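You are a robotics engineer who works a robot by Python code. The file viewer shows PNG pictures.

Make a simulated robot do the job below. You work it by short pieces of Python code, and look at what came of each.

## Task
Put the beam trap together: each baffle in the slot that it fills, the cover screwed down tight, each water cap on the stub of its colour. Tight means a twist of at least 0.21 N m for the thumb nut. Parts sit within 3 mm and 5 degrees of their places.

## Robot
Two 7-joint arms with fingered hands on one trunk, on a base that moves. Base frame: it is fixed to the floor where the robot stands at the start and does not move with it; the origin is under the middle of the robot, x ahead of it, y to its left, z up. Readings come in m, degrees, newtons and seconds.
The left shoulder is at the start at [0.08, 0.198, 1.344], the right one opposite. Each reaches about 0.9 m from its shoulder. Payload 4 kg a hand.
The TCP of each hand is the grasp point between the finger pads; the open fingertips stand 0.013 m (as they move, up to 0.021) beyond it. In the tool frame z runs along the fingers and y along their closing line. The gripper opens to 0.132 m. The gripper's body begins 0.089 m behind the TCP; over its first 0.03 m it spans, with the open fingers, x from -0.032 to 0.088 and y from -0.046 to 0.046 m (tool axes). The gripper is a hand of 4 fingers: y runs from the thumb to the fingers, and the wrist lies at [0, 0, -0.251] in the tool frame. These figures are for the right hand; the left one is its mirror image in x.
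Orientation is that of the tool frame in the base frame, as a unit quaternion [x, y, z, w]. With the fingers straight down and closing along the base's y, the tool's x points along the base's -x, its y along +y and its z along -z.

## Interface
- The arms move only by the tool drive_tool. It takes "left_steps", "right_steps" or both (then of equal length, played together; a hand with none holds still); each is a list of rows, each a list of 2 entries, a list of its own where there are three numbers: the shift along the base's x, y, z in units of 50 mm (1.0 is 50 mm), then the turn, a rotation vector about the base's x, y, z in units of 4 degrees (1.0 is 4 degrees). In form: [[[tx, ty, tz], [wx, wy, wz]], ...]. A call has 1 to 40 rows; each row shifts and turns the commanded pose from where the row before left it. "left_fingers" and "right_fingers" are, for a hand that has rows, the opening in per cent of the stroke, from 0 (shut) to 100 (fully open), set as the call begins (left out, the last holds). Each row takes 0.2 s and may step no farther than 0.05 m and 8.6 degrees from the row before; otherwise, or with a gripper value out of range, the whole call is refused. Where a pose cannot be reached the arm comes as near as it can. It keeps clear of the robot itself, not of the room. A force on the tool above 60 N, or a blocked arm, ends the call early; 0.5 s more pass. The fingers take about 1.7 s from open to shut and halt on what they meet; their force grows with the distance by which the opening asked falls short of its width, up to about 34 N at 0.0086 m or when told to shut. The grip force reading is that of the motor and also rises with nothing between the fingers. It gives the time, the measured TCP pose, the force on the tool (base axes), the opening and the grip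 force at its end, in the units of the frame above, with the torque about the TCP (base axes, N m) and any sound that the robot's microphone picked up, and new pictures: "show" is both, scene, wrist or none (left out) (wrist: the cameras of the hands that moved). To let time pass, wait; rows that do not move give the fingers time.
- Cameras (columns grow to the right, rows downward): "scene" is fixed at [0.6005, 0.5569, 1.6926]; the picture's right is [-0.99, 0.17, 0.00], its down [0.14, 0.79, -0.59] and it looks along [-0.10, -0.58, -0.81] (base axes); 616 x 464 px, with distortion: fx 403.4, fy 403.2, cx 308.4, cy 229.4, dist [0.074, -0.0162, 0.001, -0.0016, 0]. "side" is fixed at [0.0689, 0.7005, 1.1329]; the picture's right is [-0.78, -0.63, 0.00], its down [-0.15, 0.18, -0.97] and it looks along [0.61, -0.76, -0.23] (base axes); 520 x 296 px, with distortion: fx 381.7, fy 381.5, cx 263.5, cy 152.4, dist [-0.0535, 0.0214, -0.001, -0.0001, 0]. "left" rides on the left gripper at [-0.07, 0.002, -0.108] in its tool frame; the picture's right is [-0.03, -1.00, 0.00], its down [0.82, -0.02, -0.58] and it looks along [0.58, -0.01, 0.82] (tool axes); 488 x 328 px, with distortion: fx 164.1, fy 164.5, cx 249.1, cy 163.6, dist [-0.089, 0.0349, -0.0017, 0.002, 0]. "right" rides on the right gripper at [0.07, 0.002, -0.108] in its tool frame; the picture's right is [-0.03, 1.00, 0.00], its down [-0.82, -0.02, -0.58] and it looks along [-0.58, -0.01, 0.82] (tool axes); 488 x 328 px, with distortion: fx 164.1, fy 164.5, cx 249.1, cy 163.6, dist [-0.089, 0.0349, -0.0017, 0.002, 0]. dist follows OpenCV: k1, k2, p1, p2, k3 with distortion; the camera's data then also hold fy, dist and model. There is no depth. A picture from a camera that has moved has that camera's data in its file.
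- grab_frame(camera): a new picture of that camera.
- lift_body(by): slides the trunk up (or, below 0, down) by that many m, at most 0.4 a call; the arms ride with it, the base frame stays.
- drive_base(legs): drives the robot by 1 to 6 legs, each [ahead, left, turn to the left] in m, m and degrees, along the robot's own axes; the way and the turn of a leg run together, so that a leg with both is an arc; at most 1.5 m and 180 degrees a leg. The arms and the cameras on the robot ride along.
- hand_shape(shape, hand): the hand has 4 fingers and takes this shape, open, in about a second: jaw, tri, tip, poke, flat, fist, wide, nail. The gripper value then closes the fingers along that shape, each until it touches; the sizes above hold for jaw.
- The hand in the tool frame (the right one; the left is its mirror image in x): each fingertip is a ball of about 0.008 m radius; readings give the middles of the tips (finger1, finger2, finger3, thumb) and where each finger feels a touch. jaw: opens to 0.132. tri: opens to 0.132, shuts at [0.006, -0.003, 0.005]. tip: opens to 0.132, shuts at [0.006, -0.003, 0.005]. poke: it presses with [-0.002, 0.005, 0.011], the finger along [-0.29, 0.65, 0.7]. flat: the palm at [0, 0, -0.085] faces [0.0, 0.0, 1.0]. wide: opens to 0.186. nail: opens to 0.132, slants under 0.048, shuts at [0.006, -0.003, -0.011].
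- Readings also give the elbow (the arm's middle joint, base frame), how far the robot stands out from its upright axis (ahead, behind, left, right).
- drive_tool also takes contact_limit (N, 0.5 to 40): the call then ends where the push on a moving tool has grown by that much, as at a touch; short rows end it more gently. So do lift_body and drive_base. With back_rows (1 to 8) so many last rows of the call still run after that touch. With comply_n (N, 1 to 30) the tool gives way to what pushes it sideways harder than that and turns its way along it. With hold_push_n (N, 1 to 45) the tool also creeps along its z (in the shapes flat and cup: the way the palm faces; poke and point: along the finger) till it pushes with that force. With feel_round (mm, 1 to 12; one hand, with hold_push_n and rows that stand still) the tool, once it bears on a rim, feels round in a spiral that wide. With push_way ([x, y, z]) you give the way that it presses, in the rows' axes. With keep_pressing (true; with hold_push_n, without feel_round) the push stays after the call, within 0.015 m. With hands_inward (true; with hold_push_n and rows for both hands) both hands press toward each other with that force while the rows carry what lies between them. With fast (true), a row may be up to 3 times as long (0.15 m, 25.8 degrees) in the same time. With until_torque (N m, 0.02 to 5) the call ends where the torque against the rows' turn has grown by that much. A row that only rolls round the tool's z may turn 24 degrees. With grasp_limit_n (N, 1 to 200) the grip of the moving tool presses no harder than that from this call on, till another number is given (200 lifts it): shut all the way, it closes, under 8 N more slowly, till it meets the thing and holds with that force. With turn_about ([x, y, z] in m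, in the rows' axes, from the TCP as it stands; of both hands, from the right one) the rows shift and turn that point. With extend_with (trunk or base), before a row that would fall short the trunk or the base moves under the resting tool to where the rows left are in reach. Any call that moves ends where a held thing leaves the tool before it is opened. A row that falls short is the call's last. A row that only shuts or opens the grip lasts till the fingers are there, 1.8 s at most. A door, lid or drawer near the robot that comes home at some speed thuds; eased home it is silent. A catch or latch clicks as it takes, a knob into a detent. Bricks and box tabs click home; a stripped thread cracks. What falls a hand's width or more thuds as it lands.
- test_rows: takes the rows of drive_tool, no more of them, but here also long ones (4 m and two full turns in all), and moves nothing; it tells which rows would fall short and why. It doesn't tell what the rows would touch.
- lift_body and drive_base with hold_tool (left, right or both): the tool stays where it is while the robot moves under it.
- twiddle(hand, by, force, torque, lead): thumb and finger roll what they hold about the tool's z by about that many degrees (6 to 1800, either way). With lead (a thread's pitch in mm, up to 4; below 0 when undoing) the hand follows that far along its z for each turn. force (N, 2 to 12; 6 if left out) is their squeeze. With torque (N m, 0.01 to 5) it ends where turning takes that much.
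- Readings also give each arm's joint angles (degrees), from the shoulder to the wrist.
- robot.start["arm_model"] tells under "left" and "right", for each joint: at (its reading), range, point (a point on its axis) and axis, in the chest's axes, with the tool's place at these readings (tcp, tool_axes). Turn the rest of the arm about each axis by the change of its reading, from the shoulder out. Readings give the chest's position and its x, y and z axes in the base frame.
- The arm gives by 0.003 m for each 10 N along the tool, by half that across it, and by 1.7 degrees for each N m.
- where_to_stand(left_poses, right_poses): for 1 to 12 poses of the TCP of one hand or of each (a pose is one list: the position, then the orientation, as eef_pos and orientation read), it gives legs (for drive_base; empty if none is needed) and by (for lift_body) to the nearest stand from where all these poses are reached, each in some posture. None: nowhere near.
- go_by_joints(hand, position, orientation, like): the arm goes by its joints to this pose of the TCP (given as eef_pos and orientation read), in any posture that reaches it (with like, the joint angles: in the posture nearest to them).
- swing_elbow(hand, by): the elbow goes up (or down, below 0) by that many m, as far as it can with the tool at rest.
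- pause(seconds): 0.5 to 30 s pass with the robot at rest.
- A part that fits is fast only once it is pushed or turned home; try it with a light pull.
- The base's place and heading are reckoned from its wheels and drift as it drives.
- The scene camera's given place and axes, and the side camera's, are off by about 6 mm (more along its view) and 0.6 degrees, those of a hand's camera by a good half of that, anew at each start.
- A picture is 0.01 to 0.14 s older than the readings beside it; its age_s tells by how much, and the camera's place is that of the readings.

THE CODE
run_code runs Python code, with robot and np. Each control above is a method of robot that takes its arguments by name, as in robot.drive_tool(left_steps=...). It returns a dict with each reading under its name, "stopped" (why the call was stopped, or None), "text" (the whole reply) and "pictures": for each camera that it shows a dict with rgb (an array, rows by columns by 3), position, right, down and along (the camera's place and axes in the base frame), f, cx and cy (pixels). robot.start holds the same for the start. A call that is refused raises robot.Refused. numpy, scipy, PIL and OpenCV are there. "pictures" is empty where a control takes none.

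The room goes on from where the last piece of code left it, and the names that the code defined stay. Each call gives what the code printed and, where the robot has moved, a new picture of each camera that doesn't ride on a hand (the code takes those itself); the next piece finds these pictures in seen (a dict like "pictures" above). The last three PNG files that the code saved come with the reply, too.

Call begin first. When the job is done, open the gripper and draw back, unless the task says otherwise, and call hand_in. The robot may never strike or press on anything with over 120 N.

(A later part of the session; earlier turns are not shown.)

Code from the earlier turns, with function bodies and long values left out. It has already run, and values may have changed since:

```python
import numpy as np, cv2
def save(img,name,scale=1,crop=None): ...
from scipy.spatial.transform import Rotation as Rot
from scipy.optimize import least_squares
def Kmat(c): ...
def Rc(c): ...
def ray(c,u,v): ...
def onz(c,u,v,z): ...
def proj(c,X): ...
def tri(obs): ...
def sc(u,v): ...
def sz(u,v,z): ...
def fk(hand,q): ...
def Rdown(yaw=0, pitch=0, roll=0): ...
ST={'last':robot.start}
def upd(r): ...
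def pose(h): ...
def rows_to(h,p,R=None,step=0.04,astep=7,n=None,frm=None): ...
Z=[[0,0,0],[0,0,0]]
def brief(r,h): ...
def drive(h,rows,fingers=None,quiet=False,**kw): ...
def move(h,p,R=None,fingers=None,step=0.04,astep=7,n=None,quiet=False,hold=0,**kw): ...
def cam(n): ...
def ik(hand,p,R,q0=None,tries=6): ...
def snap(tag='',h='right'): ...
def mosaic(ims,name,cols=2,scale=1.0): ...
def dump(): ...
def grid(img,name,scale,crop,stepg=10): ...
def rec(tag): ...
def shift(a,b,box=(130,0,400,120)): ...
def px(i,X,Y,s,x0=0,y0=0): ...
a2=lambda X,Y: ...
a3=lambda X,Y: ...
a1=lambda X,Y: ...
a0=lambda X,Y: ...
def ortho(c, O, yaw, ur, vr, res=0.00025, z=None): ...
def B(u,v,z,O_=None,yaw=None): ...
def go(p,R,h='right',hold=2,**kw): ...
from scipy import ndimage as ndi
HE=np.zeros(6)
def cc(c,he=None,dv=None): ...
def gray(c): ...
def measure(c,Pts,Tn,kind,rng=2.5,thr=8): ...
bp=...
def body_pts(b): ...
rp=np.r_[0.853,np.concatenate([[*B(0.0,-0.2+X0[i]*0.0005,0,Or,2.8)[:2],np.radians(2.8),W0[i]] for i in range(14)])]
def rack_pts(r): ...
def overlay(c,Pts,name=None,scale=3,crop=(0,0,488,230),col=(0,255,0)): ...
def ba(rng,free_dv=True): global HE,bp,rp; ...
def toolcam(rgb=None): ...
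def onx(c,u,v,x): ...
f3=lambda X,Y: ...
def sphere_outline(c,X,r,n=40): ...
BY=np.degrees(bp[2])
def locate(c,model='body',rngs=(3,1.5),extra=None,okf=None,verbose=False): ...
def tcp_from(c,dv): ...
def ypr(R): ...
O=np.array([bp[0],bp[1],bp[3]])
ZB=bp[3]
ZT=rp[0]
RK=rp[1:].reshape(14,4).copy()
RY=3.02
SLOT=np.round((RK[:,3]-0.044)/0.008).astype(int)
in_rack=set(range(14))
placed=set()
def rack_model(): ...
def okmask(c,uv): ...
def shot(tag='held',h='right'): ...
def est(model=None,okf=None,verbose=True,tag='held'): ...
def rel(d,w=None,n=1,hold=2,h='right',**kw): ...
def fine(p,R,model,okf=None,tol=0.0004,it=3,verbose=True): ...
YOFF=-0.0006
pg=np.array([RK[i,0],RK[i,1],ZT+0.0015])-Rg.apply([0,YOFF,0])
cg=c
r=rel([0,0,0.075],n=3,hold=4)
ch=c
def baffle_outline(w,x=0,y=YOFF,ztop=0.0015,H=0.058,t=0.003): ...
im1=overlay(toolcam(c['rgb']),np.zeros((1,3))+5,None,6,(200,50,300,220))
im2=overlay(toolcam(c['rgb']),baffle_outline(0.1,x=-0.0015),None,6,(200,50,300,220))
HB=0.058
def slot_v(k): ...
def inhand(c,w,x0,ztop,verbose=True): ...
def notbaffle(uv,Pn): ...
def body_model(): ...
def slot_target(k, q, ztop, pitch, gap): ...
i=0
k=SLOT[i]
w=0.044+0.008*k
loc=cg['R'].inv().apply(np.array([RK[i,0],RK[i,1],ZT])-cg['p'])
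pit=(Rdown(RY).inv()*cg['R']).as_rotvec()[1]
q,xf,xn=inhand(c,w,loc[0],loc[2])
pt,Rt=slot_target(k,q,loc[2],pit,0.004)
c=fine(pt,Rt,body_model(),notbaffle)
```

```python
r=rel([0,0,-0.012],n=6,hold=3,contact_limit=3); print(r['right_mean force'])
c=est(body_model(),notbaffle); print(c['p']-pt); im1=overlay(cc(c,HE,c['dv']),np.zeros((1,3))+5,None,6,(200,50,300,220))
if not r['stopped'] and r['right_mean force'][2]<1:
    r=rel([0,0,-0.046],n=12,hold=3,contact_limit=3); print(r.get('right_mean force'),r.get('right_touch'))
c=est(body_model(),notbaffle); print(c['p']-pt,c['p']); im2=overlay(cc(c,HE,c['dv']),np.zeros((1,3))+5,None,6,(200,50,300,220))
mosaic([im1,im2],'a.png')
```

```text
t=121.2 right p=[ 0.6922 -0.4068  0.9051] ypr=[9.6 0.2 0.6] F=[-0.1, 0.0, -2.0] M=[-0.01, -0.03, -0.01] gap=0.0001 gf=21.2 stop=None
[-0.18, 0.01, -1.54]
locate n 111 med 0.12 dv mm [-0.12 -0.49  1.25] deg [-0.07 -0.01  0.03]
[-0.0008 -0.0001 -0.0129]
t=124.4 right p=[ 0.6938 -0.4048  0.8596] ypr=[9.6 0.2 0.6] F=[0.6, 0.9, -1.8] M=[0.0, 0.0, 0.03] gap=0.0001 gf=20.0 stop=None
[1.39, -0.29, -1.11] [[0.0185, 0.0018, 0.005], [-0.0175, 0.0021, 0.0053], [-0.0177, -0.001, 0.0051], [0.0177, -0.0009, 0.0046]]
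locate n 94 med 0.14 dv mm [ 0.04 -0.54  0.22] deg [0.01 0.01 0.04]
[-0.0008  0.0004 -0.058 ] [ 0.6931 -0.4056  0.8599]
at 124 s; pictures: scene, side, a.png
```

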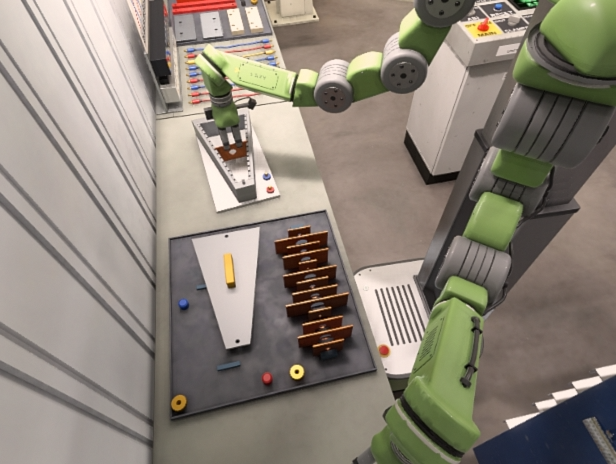

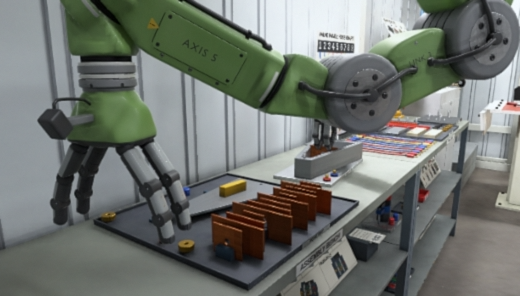

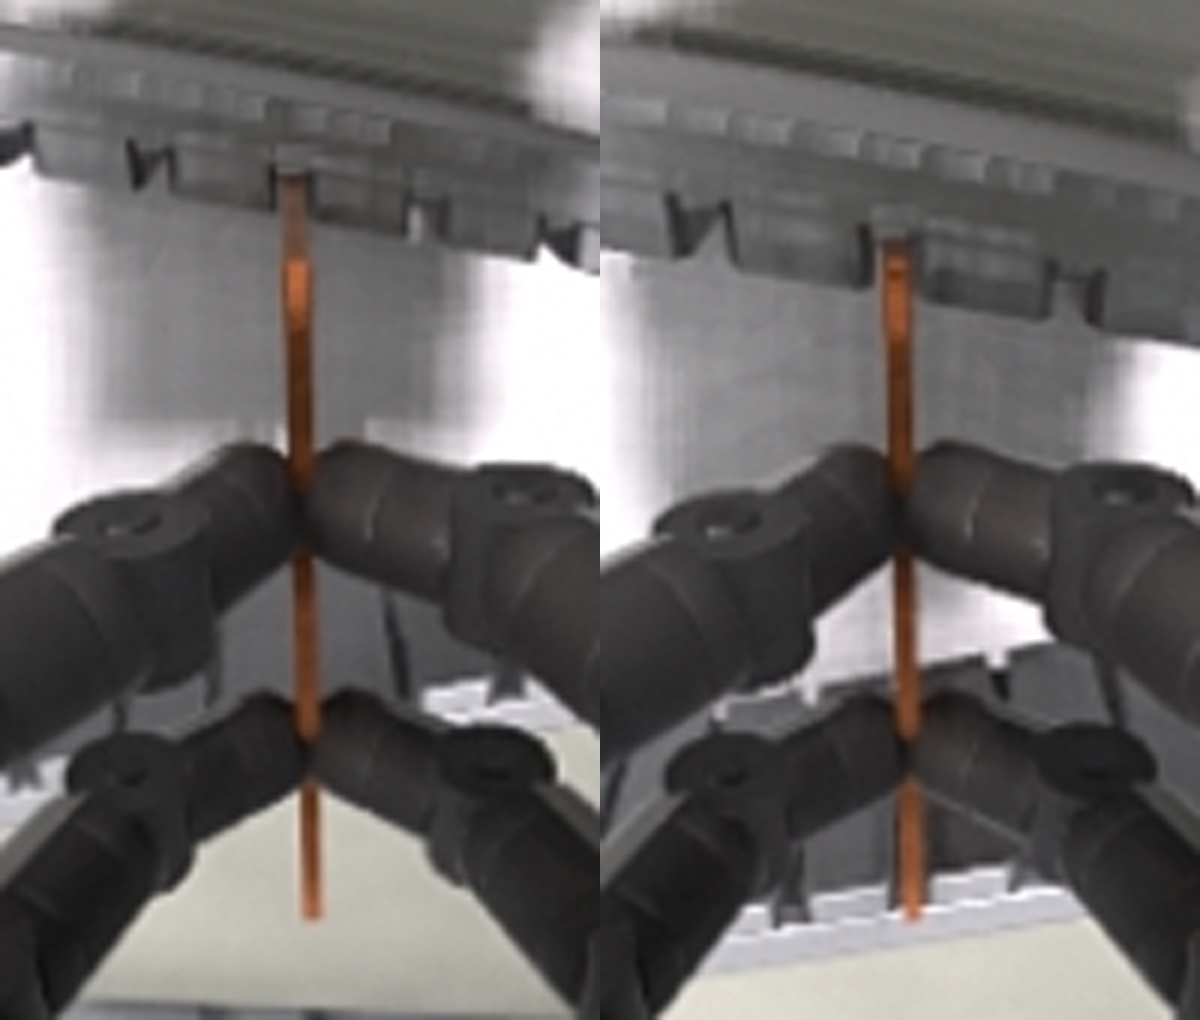

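```python
rel([0.0006,0,-0.003],n=2,hold=3,contact_limit=3)
for j in range(8):
    r=rel([0,0,-0.001],hold=3,quiet=True); c=est(body_model(),notbaffle,verbose=False); print(c['p'],r['right_mean force'])
    if r['right_mean force'][2]>1: break
r=drive('right',[Z]*3,fingers=6); print(r.get('right_touch'))
r=rel([0,0,0.06],n=6,hold=3)
placed.add(k)
c=est(body_model()); overlay(cc(c,HE,c['dv']),np.array([B(s*w/2,slot_v(k),ZB-0.002) for s in(-1,1)]),'a.png',5,(110,20,400,220))
```

```text
t=125.6 right p=[ 0.6942 -0.4064  0.8573] ypr=[9.6 0.2 0.6] F=[-0.2, 0.5, -1.6] M=[0.03, -0.04, 0.04] gap=0.0001 gf=19.7 stop=None
[ 0.6933 -0.4066  0.8557] [0.93, 0.33, -1.36]
[ 0.6934 -0.4063  0.8555] [-0.05, 0.15, -1.41]
[ 0.6935 -0.4061  0.8543] [0.08, -0.13, -1.27]
[ 0.6934 -0.4067  0.8532] [0.03, 0.18, -1.23]
[ 0.6943 -0.4064  0.853 ] [-0.52, -0.29, 0.79]
[ 0.6938 -0.4059  0.853 ] [0.51, -0.52, 3.01]
t=133.0 right p=[ 0.6938 -0.4056  0.852 ] ypr=[9.6 0.2 0.6] F=[-0.6, 0.1, 0.8] M=[-0.02, -0.01, 0.02] gap=0.0082 gf=0.0 stop=None
None
t=134.9 right p=[ 0.6949 -0.4048  0.9117] ypr=[9.6 0.2 0.6] F=[-0.4, -0.2, -0.1] M=[-0.03, 0.0, -0.05] gap=0.0082 gf=0.1 stop=None
locate n 102 med 0.15 dv mm [-1.23  0.57 -0.15] deg [-0.03  0.05  0.03]
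at 135 s; pictures: scene, side, a.png
```

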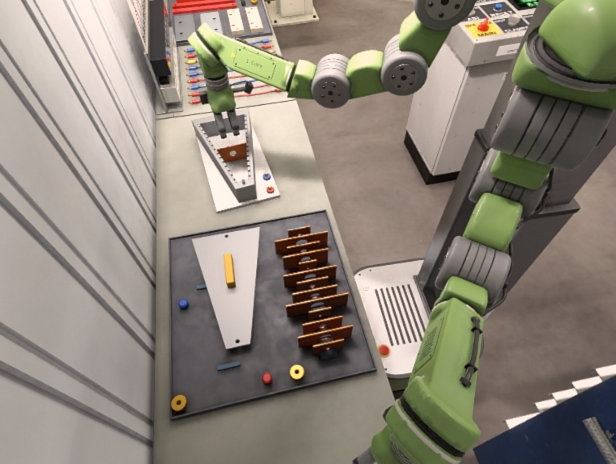

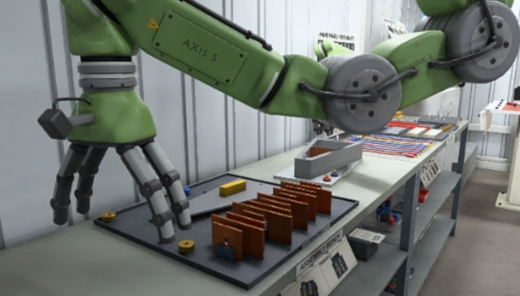

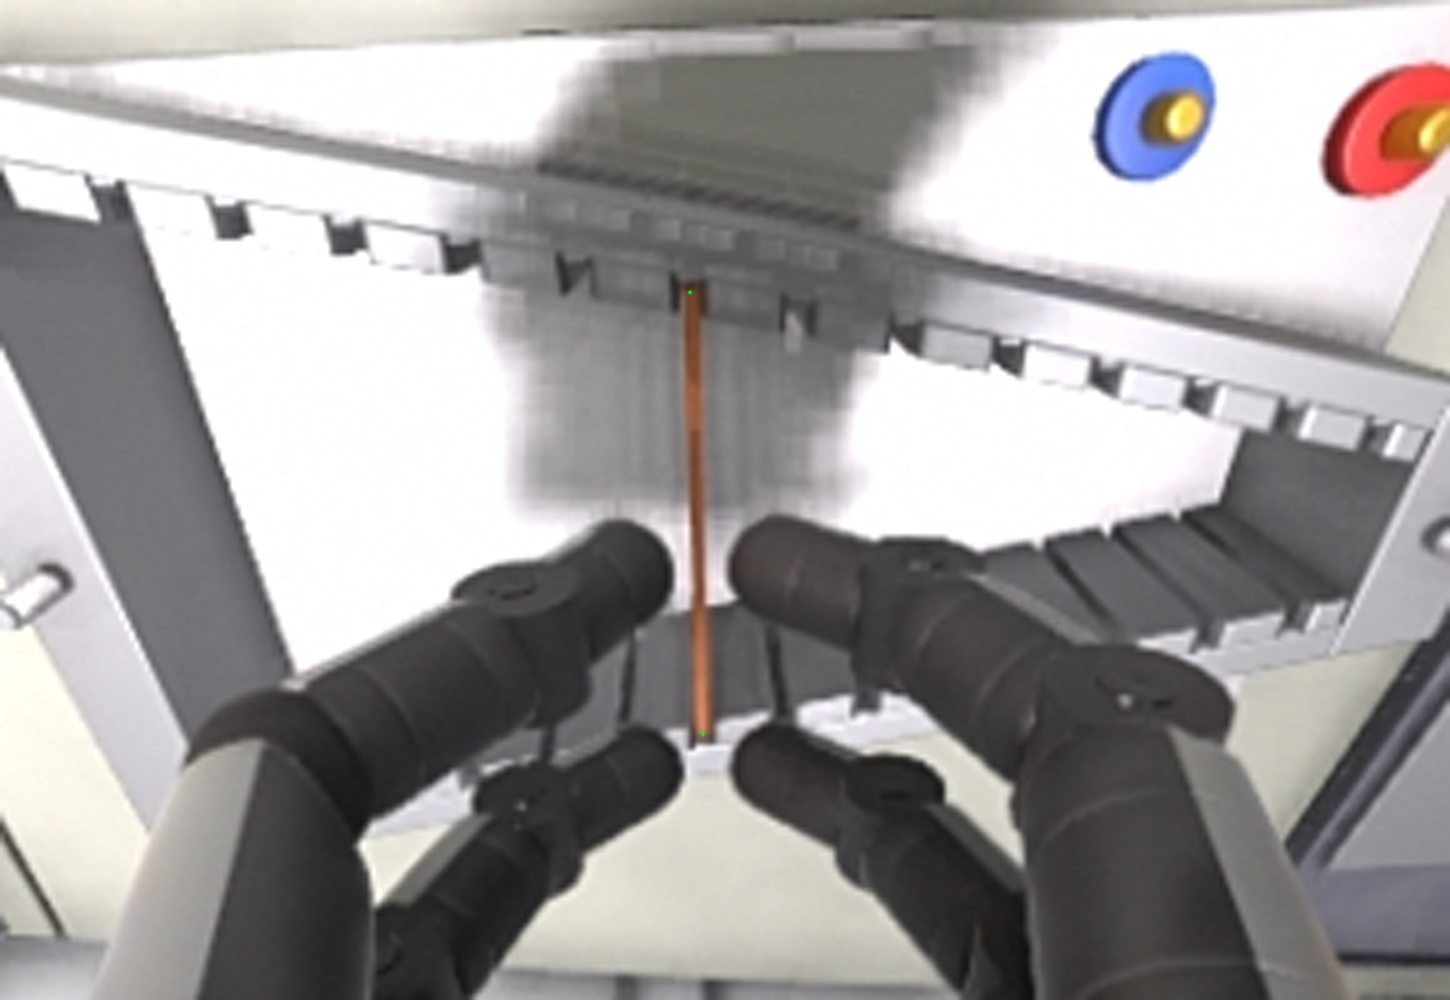

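```python
YOFF=-0.0003
G={}
def crop(c,box=(200,30,300,220),s=4): return overlay(c,np.zeros((1,3))+5,None,s,box)
PICS=[]
def pick(i):
    k=SLOT[i]; w=0.044+0.008*k
    Rg=Rdown(RY); pg=np.array([RK[i,0],RK[i,1],ZT+0.0018])-Rg.apply([0,YOFF+0.0005,0])
    p,R=pose('right')
    if p[2]<0.90: go([p[0],p[1],0.915],R,hold=0,quiet=True)
    go(pg+[0,0,0.075],Rg,fingers=5.5,hold=0,quiet=True)
    ph=pg+[0.0006,0,0.016]
    go(ph,Rg,hold=3,step=0.02,quiet=True)
    c=fine(ph,Rg,rack_model(),verbose=False,tol=0.0005,it=2)
    Pn,T,K=rack_pts(rp); s=slice(11*i,11*i+7); c1=cc(c,HE,c['dv']); ok,m,n=measure(c1,Pn[s],T[s],K[s],5)
    off=np.median([ (Rg.inv().apply(onz(c1,*mm,ZT)-pp))[1] for mm,pp in zip(m[:3],Pn[s][:3])])
    print(f'pick {i} (w {w*1e3:.0f}) hover err',np.round((ph-c['p'])*1e3,1),'top off',round(off*1e3,1))
    if abs(off)>0.0035: PICS.append(crop(c)); raise RuntimeError('baffle top is off')
    d=pg+[0.0006,0,0]-c['p']+Rg.apply([0,off*0.7,0])
    r=rel(d,n=4,hold=3,contact_limit=4,quiet=True)
    if r['stopped']: brief(r,'right'); raise RuntimeError('touch on the way down')
    t1=r.get('right_touch')
    r=drive('right',[Z]*4,fingers=0,grasp_limit_n=20,quiet=True); tch=r.get('right_touch')
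    c=est(rack_model(),verbose=False); PICS.append(crop(c))
    loc=c['R'].inv().apply(np.array([RK[i,0],RK[i,1],ZT])-c['p']); pit=(Rg.inv()*c['R']).as_rotvec()[1]
    print('  before',t1,'F',r['right_mean force'],'loc',np.round(loc*1e3,1),'pitch',round(np.degrees(pit),2),'touch z',[None if t is None else t[2] for t in tch])
    if any(t is None for t in tch) or loc[2]>0.0035: raise RuntimeError('poor grip')
    r=rel([0,0,0.03],n=5,hold=0,contact_limit=10,quiet=True)
    if r['stopped']: brief(r,'right'); raise RuntimeError('stuck on lift')
    in_rack.discard(i)
    r=rel([0,0,0.075],n=3,hold=0,quiet=True)
    if r['stopped']: brief(r,'right'); raise RuntimeError('lost')
    G.update(i=i,k=k,w=w,loc=loc,pit=pit)
def hover():
    k,w,loc,pit=G['k'],G['w'],G['loc'],G['pit']
    r=go(B(0,slot_v(k),0.952),Rdown(BY),hold=0,quiet=True)
    if r['stopped']: brief(r,'right'); raise RuntimeError('lost')
    pt,Rt=slot_target(k,[loc[0],0,0,0],loc[2],pit,0.005)
    r=go(pt,Rt,step=0.012,hold=3,quiet=True)
    c=shot(); q,xf,xn=inhand(c,w,loc[0],loc[2])
    if abs(xn)>0.002 and abs(xf+0.001)>0.002: PICS.append(crop(c)); raise RuntimeError('baffle moved in hand')
    q[3]*=0.7
    pt,Rt=slot_target(k,q,loc[2],pit,0.005); pt=pt+[0.0003,0,0]
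    c=fine(pt,Rt,body_model(),notbaffle,verbose=False); PICS.append(crop(c))
    print('  hover err',np.round((pt-c['p'])*1e3,1),'weight',r['right_mean force'])
    G.update(pt=pt,Rt=Rt,p=c['p'],fz=r['right_mean force'][2])
def zrel(k):
    if k<3 or k==13: return 0.8695
    if k==3: return 0.8665
    if k==4 or (k-1 in placed) or (k+1 in placed): return 0.8637
    return 0.8548
def insert():
    k,pt=G['k'],G['pt']
    d=pt-G['p']; d[2]-=0.013; d[0]+=0.0003
    r=rel(d,n=6,hold=3,contact_limit=3,quiet=True)
    c=est(body_model(),notbaffle,verbose=False); print('  in 8 mm: err',np.round((c['p']-pt)*1e3,1),r.get('right_mean force'),r['stopped'])
    if r['stopped'] or r['right_mean force'][2]-G['fz']>1.5: PICS.append(crop(c)); raise RuntimeError('did not enter')
    zr=zrel(k); d=np.array([pt[0],pt[1],zr])-c['p']
    r=rel(d,n=9,hold=3,contact_limit=4,quiet=True)
    c=est(body_model(),notbaffle,verbose=False); print('  down: z',round(c['p'][2],4),'want',zr,'err',np.round((c['p']-pt)[:2]*1e3,1),r.get('right_mean force'),r['stopped']); PICS.append(crop(c))
    if c['p'][2]>zr+0.003: raise RuntimeError('stuck half way')
def release():
    k,w=G['k'],G['w']
    r=drive('right',[Z]*4,fingers=5.5,quiet=True); snd=[l for l in r['text'].split('\n') if 'sound' in l or 'hear' in l]
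    print('  released',r.get('right_touch'),r['right_mean force'],snd)
    p,R=pose('right'); r=rel([0,0,0.915-p[2]],n=4,hold=3,quiet=True); placed.add(k)
    c=est(body_model(),verbose=False)
    PICS.append(overlay(cc(c,HE,c['dv']),np.array([B(s*w/2,slot_v(k),0.8513) for s in(-1,1)]),None,4,(200,30,300,220)))
def do(i):
    pick(i); hover(); insert(); release()
def show(name='a.png'):
    if PICS: mosaic(PICS,name,4 if len(PICS)<=4 else 8,1 if len(PICS)<=4 else .6)
    PICS.clear()
try: do(1)
finally: show()
```

```text
pick 1 (w 60) hover err [ 0.4 -0.5  0.5] top off 0.4
  before None F [0.24, -0.12, 0.32] loc [ 0.5 -0.   2.4] pitch 0.03 touch z [0.0052, 0.0039, 0.0037, 0.0038]
  inhand x0=0.5 far-1.0 near+0.7 y=-0.10 yaw=-0.87 swing=-0.36 n=30/30
  hover err [-0.2 -0.3  0.6] weight [0.13, -0.16, -0.91]
  in 8 mm: err [  0.1  -0.2 -13.6] [-0.26, 0.18, -0.78] None
  down: z 0.8697 want 0.8695 err [-0.  -0.3] [-0.17, 0.26, -1.2] None
  released None [-0.17, -0.04, -0.36] []
at 159 s; pictures: scene, side, a.png
```

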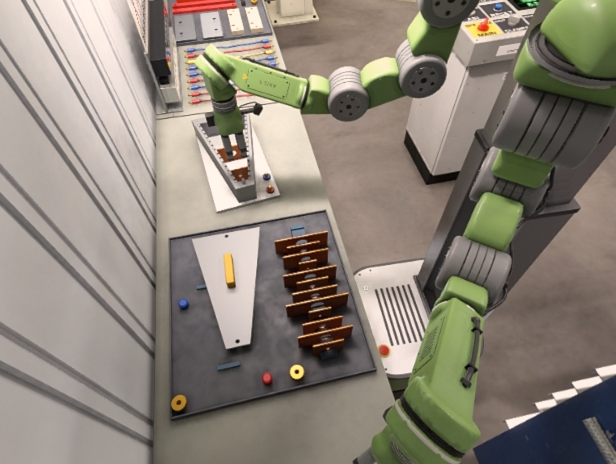

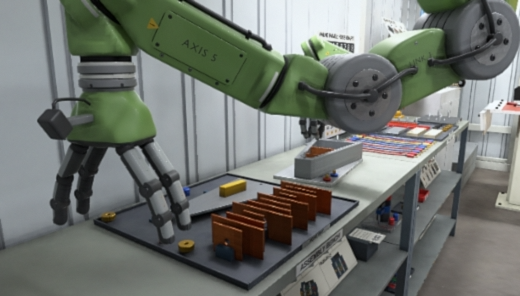

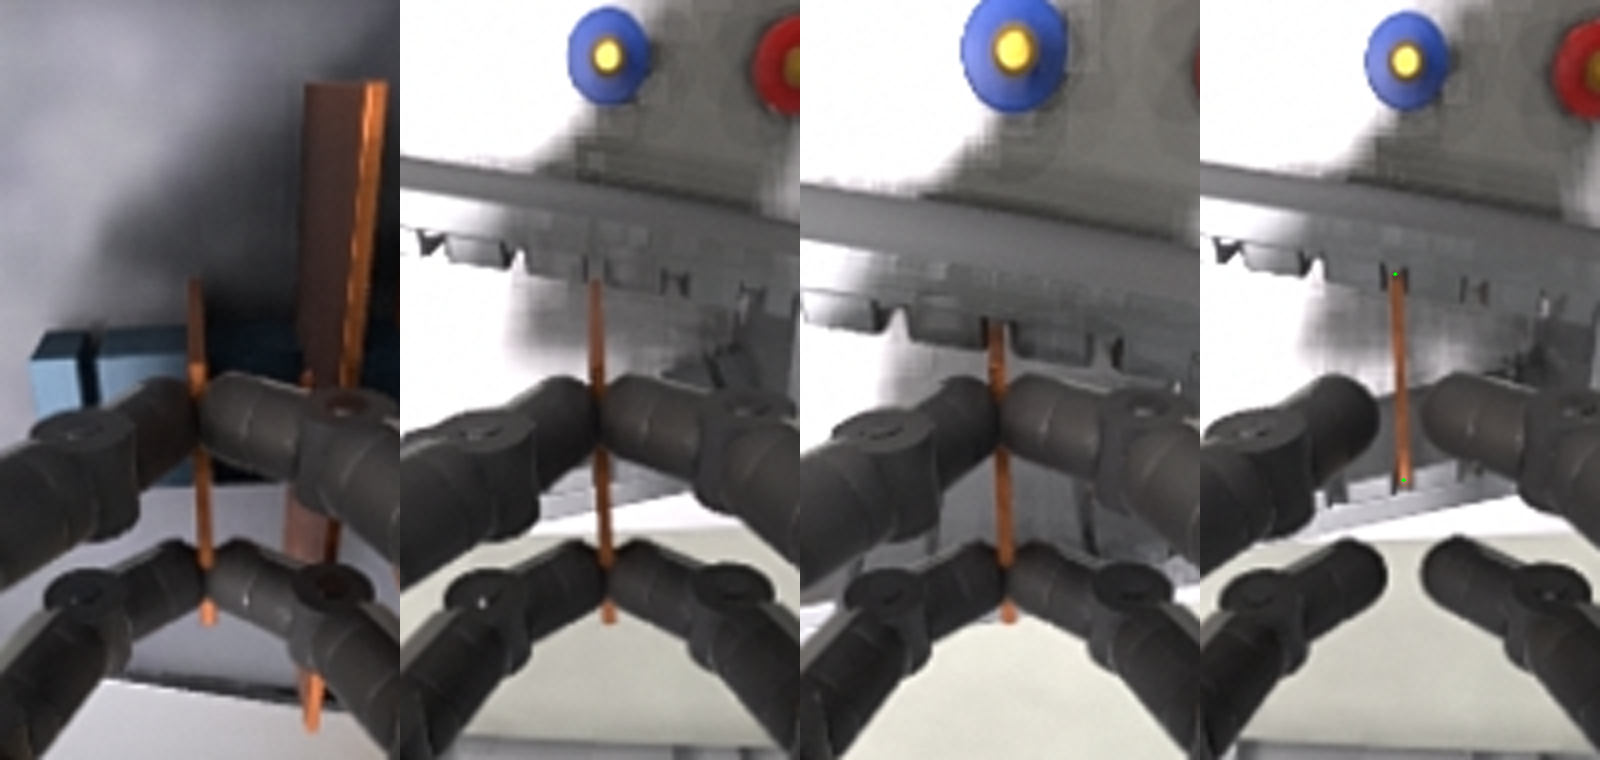

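```python
try:
    do(2); show('a.png'); do(3); show('b.png')
finally: show('c.png')
```

```text
pick 2 (w 140) hover err [-0.2  0.3 -0.1] top off 0.1
  before [[0.0175, 0.0266, 0.0022], None, None, None] F [0.09, 0.06, 0.3] loc [ 1.2 -0.3  0.4] pitch -0.1 touch z [0.0051, 0.005, 0.0055, 0.0046]
  inhand x0=1.2 far-0.1 near-0.1 y=0.16 yaw=0.40 swing=0.00 n=30/30
  hover err [ 0.1 -0.3 -0.3] weight [0.2, 0.11, -2.16]
  in 8 mm: err [  0.5   0.  -13.6] [-0.05, -0.06, -1.99] None
  down: z 0.8625 want 0.8548 err [-0.7  0.7] None stopped in row 9 (right hand): the force on the tool changed by as much as was asked; the commanded pose now lies on the row's line, as far along as the tool got
Traceback (most recent call last):
  File "code30", line 3, in <module>
    do(2); show('a.png'); do(3); show('b.png')
    ~~^^^
  File "code29", line 70, in do
    pick(i); hover(); insert(); release()
                      ~~~~~~^^
  File "code29", line 61, in insert
    if c['p'][2]>zr+0.003: raise RuntimeError('stuck half way')
                           ^^^^^^^^^^^^^^^^^^^^^^^^^^^^^^^^^^^^
RuntimeError: stuck half way
at 180 s; pictures: scene, side, c.png
```

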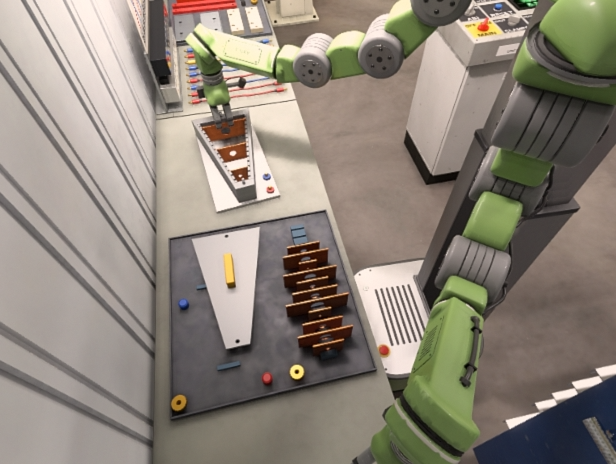

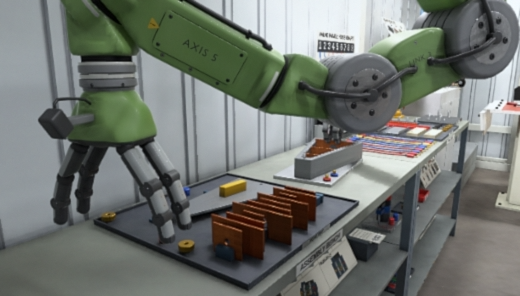

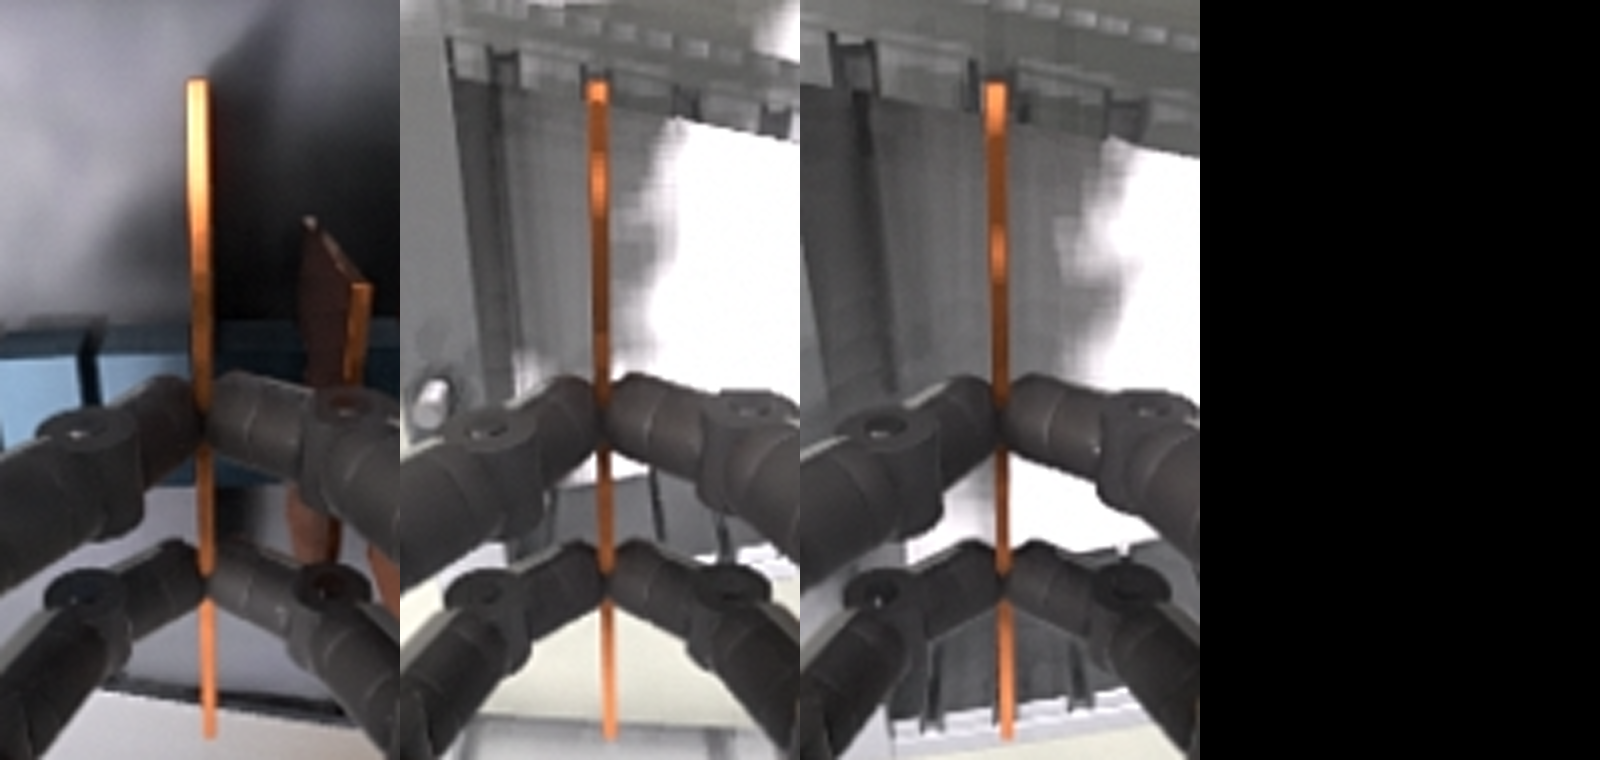

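```python
r=ST['last']; print('\n'.join(l for l in r['text'].split('\n') if not l.startswith('left')))
r=drive('right',[Z]*3); print(r['right_mean force'],r.get('right_touch'))
c=shot(); grid(c['rgb'],'a.png',4,(120,20,380,240))
```

```text
t: 180.3
right_eef_pos: [0.7116, -0.503, 0.8607]
right_orientation: [-0.087, 0.996, 0.0, -0.001]
right_wrist_force: [2.3, -1.1, -1.8]
right_moment: [0.01, -0.01, -0.02]
right_finger_gap: 0.0
right_gripper_force: 19.9
right_shape: jaw
right_fingertips: [[0.0178, 0.0069, 0.0043], [-0.0182, 0.0057, 0.0036], [-0.0177, -0.0062, 0.0048], [0.0174, -0.0062, 0.0048]]
right_touch: [[0.0176, 0.0025, 0.0036], [-0.0177, 0.0016, 0.004], [-0.0179, -0.0023, 0.0051], [0.0181, -0.0011, 0.0048]]
right_joint angles: [28.3, 34.7, 22.0, 38.0, 141.2, 116.2, 13.0]
right_elbow: [0.4414, -0.3598, 1.1263]
right joints allow a turn about the tool's z of: [160.0, -190.0]
trunk travel left (down, up): [-0.736, 0.104]
robot x, y, heading: [0.1302, -0.04, -0.2]
stands out: [0.637, 0.275, 0.61, 0.522]
chest position: [0.1369, -0.0395, 1.326]
chest axes: [[1.0, 0.0016, -0.003], [-0.0016, 1.0, 0.0003], [0.003, -0.0003, 1.0]]
stopped in row 9 (right hand): the force on the tool changed by as much as was asked; the commanded pose now lies on the row's line, as far along as the tool got
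t=180.9 right p=[ 0.7116 -0.503   0.8607] ypr=[10.  -0.1  0. ] F=[2.2, -0.9, -1.7] M=[0.0, -0.05, -0.01] gap=0.0 gf=19.9 stop=None
[2.84, -0.6, -1.82] [[0.018, 0.0022, 0.0041], [-0.0183, 0.0023, 0.004], [-0.0179, 0.0, 0.0046], [0.0181, -0.002, 0.0051]]
at 181 s; pictures: scene, side, a.png
```

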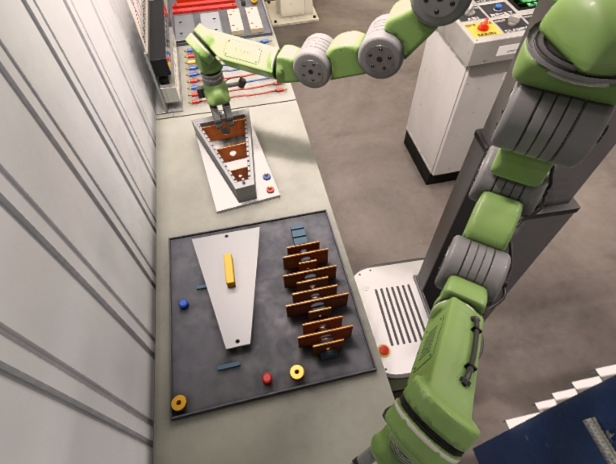

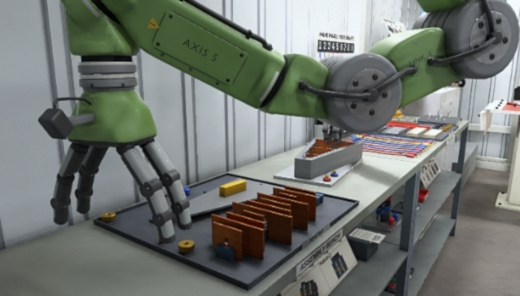

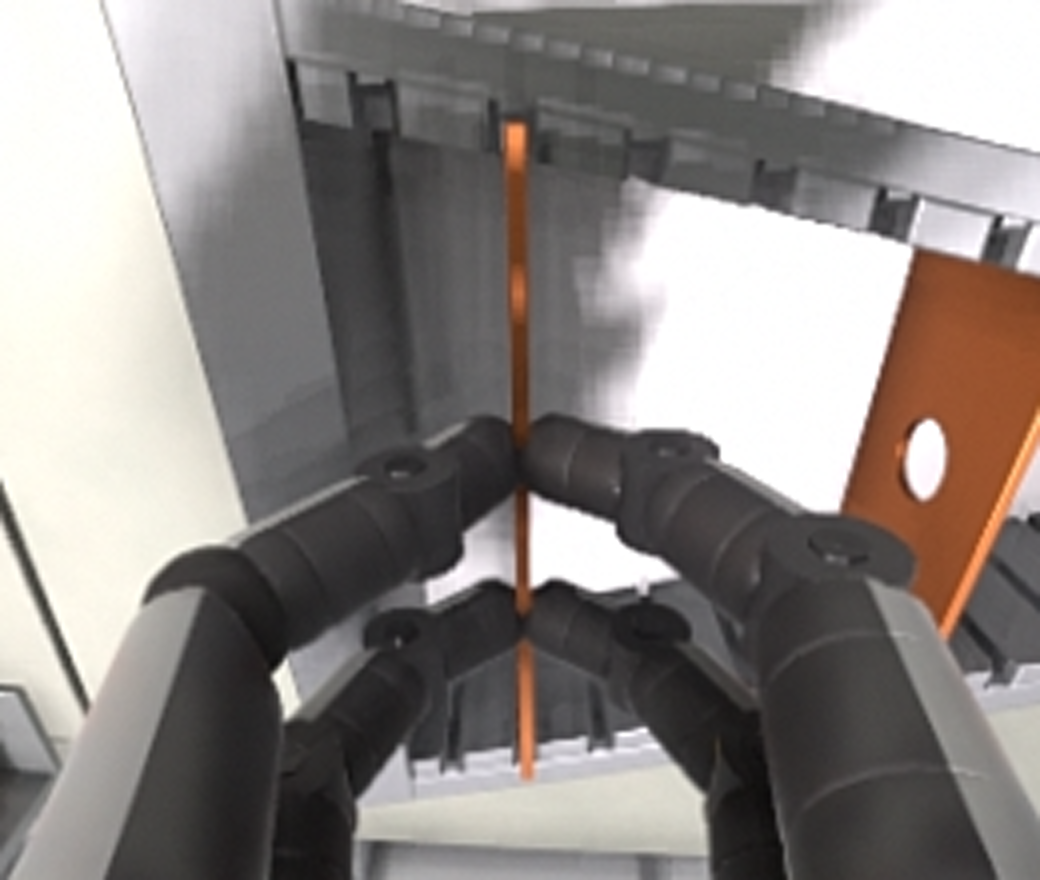

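```python
r=rel([0.0012,-0.0003,0],hold=3); print(r['right_mean force'])
r=rel([0,0,-0.007],n=3,hold=3,contact_limit=4); print(r.get('right_mean force'))
def insert():
    k,pt=G['k'],G['pt']
    d=pt-G['p']; d[2]-=0.013; d[0]+=0.0003
    r=rel(d,n=6,hold=3,contact_limit=3,quiet=True)
    c=est(body_model(),notbaffle,verbose=False); print('  in 8 mm: err',np.round((c['p']-pt)*1e3,1),r.get('right_mean force'),r['stopped'])
    if r['stopped'] or r['right_mean force'][2]-G['fz']>1.5: PICS.append(crop(c)); raise RuntimeError('did not enter')
    zr=zrel(k); d=np.array([pt[0]+0.0007,pt[1]-0.0002,zr])-c['p']
    for j in range(3):
        r=rel(d,n=max(2,int(abs(d[2])/0.005)),hold=3,contact_limit=4.5,quiet=True); st=r['stopped']
        if st: r=drive('right',[Z]*3,quiet=True)
        c=est(body_model(),notbaffle,verbose=False); F=np.array(r['right_mean force'])
        print('  down: z',round(c['p'][2],4),'want',zr,'err',np.round((c['p']-pt)[:2]*1e3,1),F,st)
        if c['p'][2]<zr+0.002 or F[2]-G['fz']>2.5: break
        rel([F[0]*0.0003,F[1]*0.0003,0],hold=2,quiet=True); d=np.array([0,0,zr-c['p'][2]])
    PICS.append(crop(c))
    if c['p'][2]>zr+0.003: raise RuntimeError('stuck half way')
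try:
    release(); show('a.png'); do(3); show('b.png')
finally: show('c.png')
```

```text
t=182.0 right p=[ 0.7135 -0.5038  0.8611] ypr=[10.  -0.1  0. ] F=[0.6, 0.0, -1.8] M=[0.01, 0.03, -0.03] gap=0.0 gf=19.7 stop=None
[0.24, -0.12, -2.1]
t=183.4 right p=[ 0.7142 -0.5041  0.8562] ypr=[10.1 -0.1  0. ] F=[0.0, 0.5, -2.5] M=[-0.03, 0.0, 0.02] gap=0.0 gf=19.7 stop=None
[-0.48, 0.04, -2.12]
  released None [-0.43, -0.08, -0.69] []
pick 3 (w 84) hover err [ 0.1 -0.4 -0.3] top off 0.7
  before None F [0.16, -0.02, -0.03] loc [-0.4  1.4  1.6] pitch 0.06 touch z [0.0051, 0.005, 0.0049, 0.0048]
  inhand x0=-0.4 far-1.1 near-6.2 y=0.11 yaw=0.55 swing=0.29 n=37/37
  hover err [-0.   0.2 -0.2] weight [0.51, -0.18, -1.32]
  in 8 mm: err [ -0.2  -0.  -11.9] [0.38, 0.33, -1.18] None
  down: z 0.8638 want 0.8548 err [0.5 0.1] [-1.18 -0.2  -1.98] stopped in row 10 (right hand): the force on the tool changed by as much as was asked; the commanded pose now lies on the row's line, as far along as the tool got
  down: z 0.8546 want 0.8548 err [0.4 0.4] [-1.07 -0.35 -1.25] None
  released None [-0.31, -0.19, -0.26] []
at 215 s; pictures: scene, side, a.png, b.png
```

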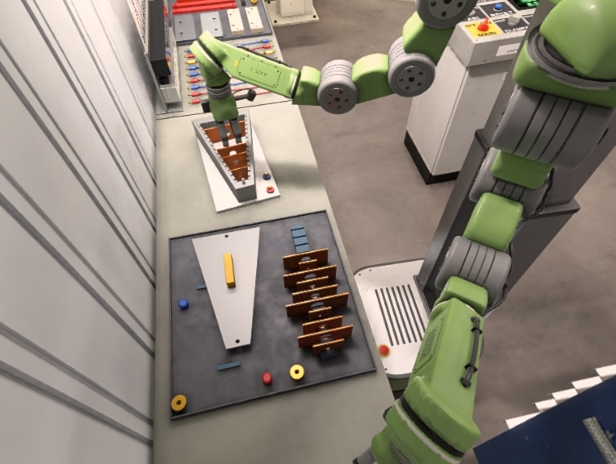

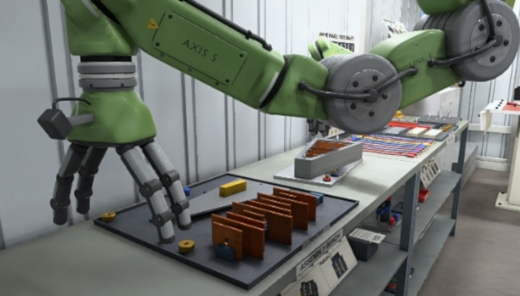

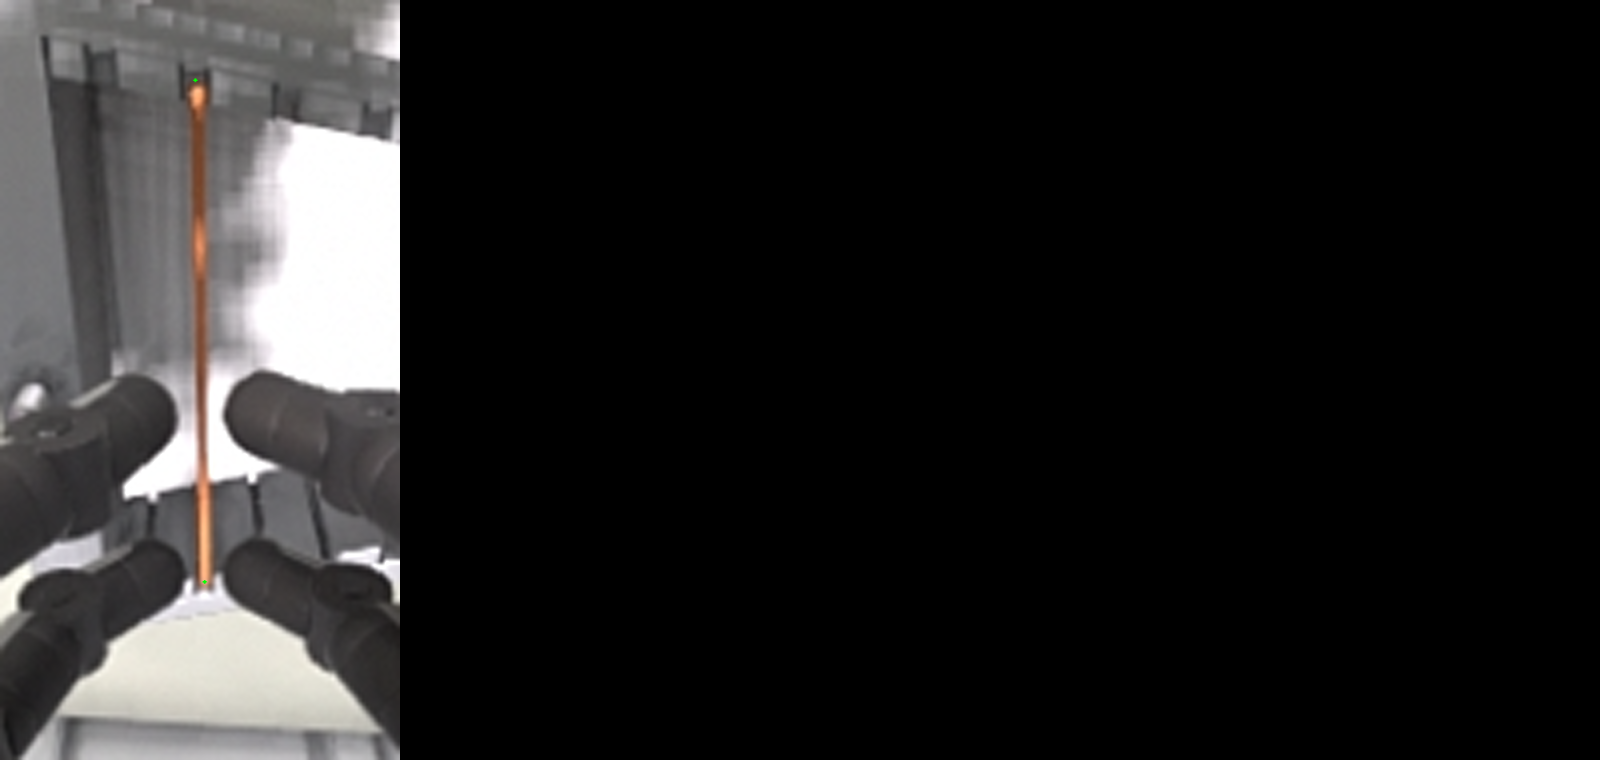

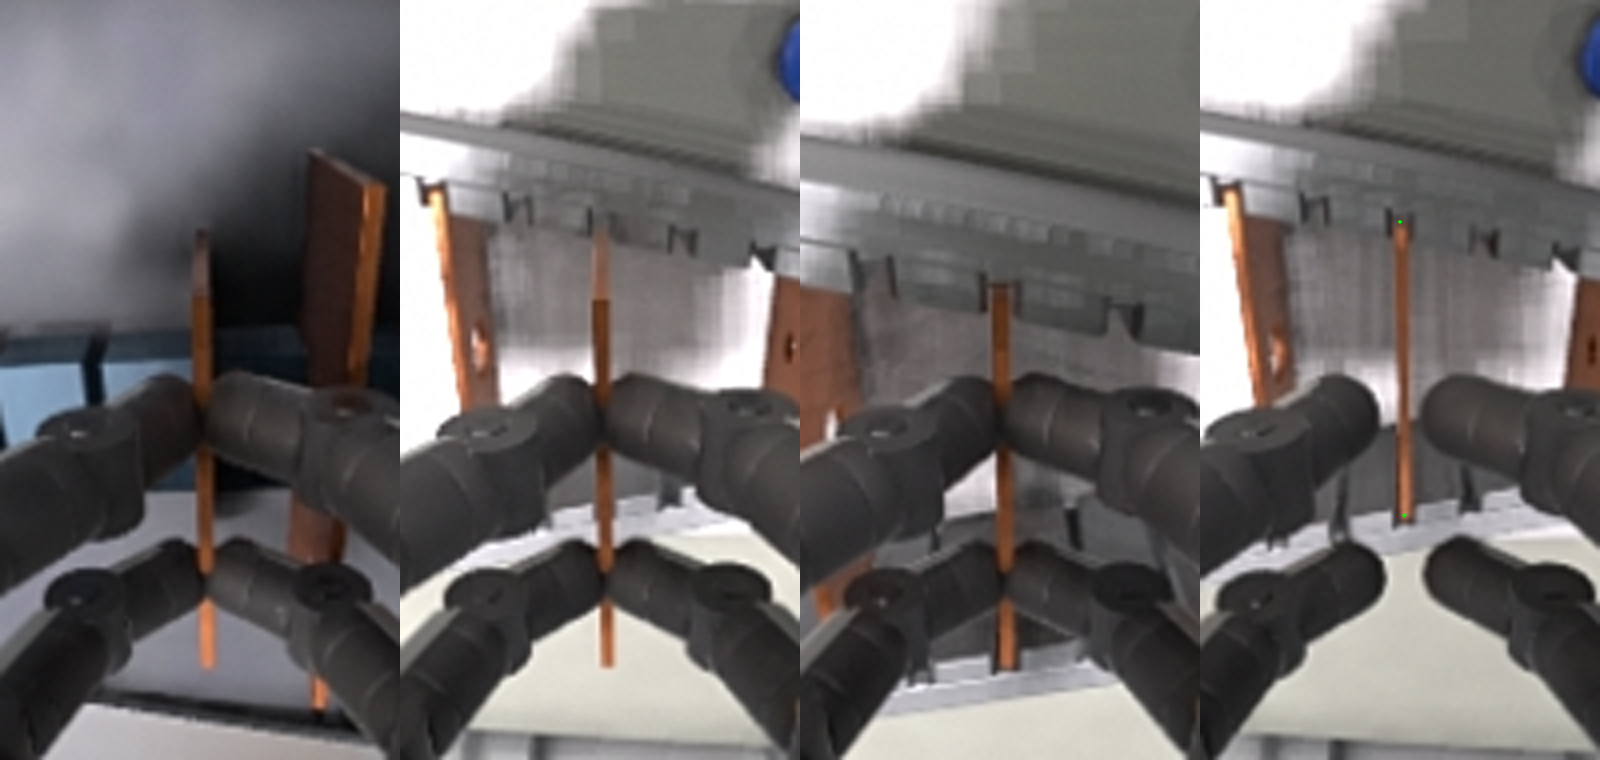

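```python
import inspect
def insert():
    k,pt=G['k'],G['pt']
    d=pt-G['p']; d[2]-=0.013; d[0]+=0.0002
    r=rel(d,n=6,hold=3,contact_limit=3,quiet=True)
    c=est(body_model(),notbaffle,verbose=False); print('  in 8 mm: err',np.round((c['p']-pt)*1e3,1),r.get('right_mean force'),r['stopped'])
    if r['stopped'] or r['right_mean force'][2]-G['fz']>1.5: PICS.append(crop(c)); raise RuntimeError('did not enter')
    zr=zrel(k); d=np.array([pt[0]+0.0003,pt[1]-0.0001,zr])-c['p']
    for j in range(3):
        r=rel(d,n=max(2,int(abs(d[2])/0.004)),hold=3,contact_limit=4.5,quiet=True); st=r['stopped']
        if st: r=drive('right',[Z]*3,quiet=True)
        c=est(body_model(),notbaffle,verbose=False); F=np.array(r['right_mean force'])
        print('  down: z',round(c['p'][2],4),'want',zr,'err',np.round((c['p']-pt)[:2]*1e3,1),F,st and st[:40])
        if c['p'][2]<zr+0.002 or F[2]-G['fz']>2.5: break
        rel([F[0]*0.0003,F[1]*0.0003,0],hold=2,quiet=True); d=np.array([0,0,zr-c['p'][2]])
    PICS.append(crop(c))
    if c['p'][2]>zr+0.003: raise RuntimeError('stuck half way')
try:
    do(4); show('a.png'); do(5); show('b.png')
finally: show('c.png')
```

```text
pick 4 (w 116) hover err [ 0.3  0.9 -0.5] top off -0.6
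  before [None, [-0.0178, 0.0261, 0.0023], None, None] F [-0.17, 0.15, 0.17] loc [-0.4  0.1  0.7] pitch 0.16 touch z [0.0044, 0.005, 0.0043, 0.0055]
  inhand x0=-0.4 far-0.7 near+0.3 y=0.16 yaw=1.46 swing=-1.06 n=41/41
  hover err [ 0.2  0.  -0. ] weight [0.22, 0.0, -1.57]
  in 8 mm: err [  0.5   0.6 -12.8] [-0.02, 0.22, -1.34] None
  down: z 0.8534 want 0.8548 err [ 0.4 -0.5] [-3.28 -0.2  -0.77] None
  released None [-1.15, -0.16, -0.22] []
pick 5 (w 44) hover err [-0.6  0.   1. ] top off 0.3
  before None F [0.05, -0.07, 0.0] loc [ 1.2 -0.2  2. ] pitch -0.33 touch z [0.005, 0.0053, 0.0039, 0.0042]
  inhand x0=1.2 far+6.6 near-7.2 y=-0.49 yaw=-0.43 swing=-0.61 n=32/32
Traceback (most recent call last):
  File "code33", line 20, in <module>
    do(4); show('a.png'); do(5); show('b.png')
                          ~~^^^
  File "code29", line 70, in do
    pick(i); hover(); insert(); release()
             ~~~~~^^
  File "code29", line 41, in hover
    if abs(xn)>0.002 and abs(xf+0.001)>0.002: PICS.append(crop(c)); raise RuntimeError('baffle moved in hand')
                                                                    ^^^^^^^^^^^^^^^^^^^^^^^^^^^^^^^^^^^^^^^^^^
RuntimeError: baffle moved in hand
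at 260 s; pictures: scene, side, a.png, c.png
```

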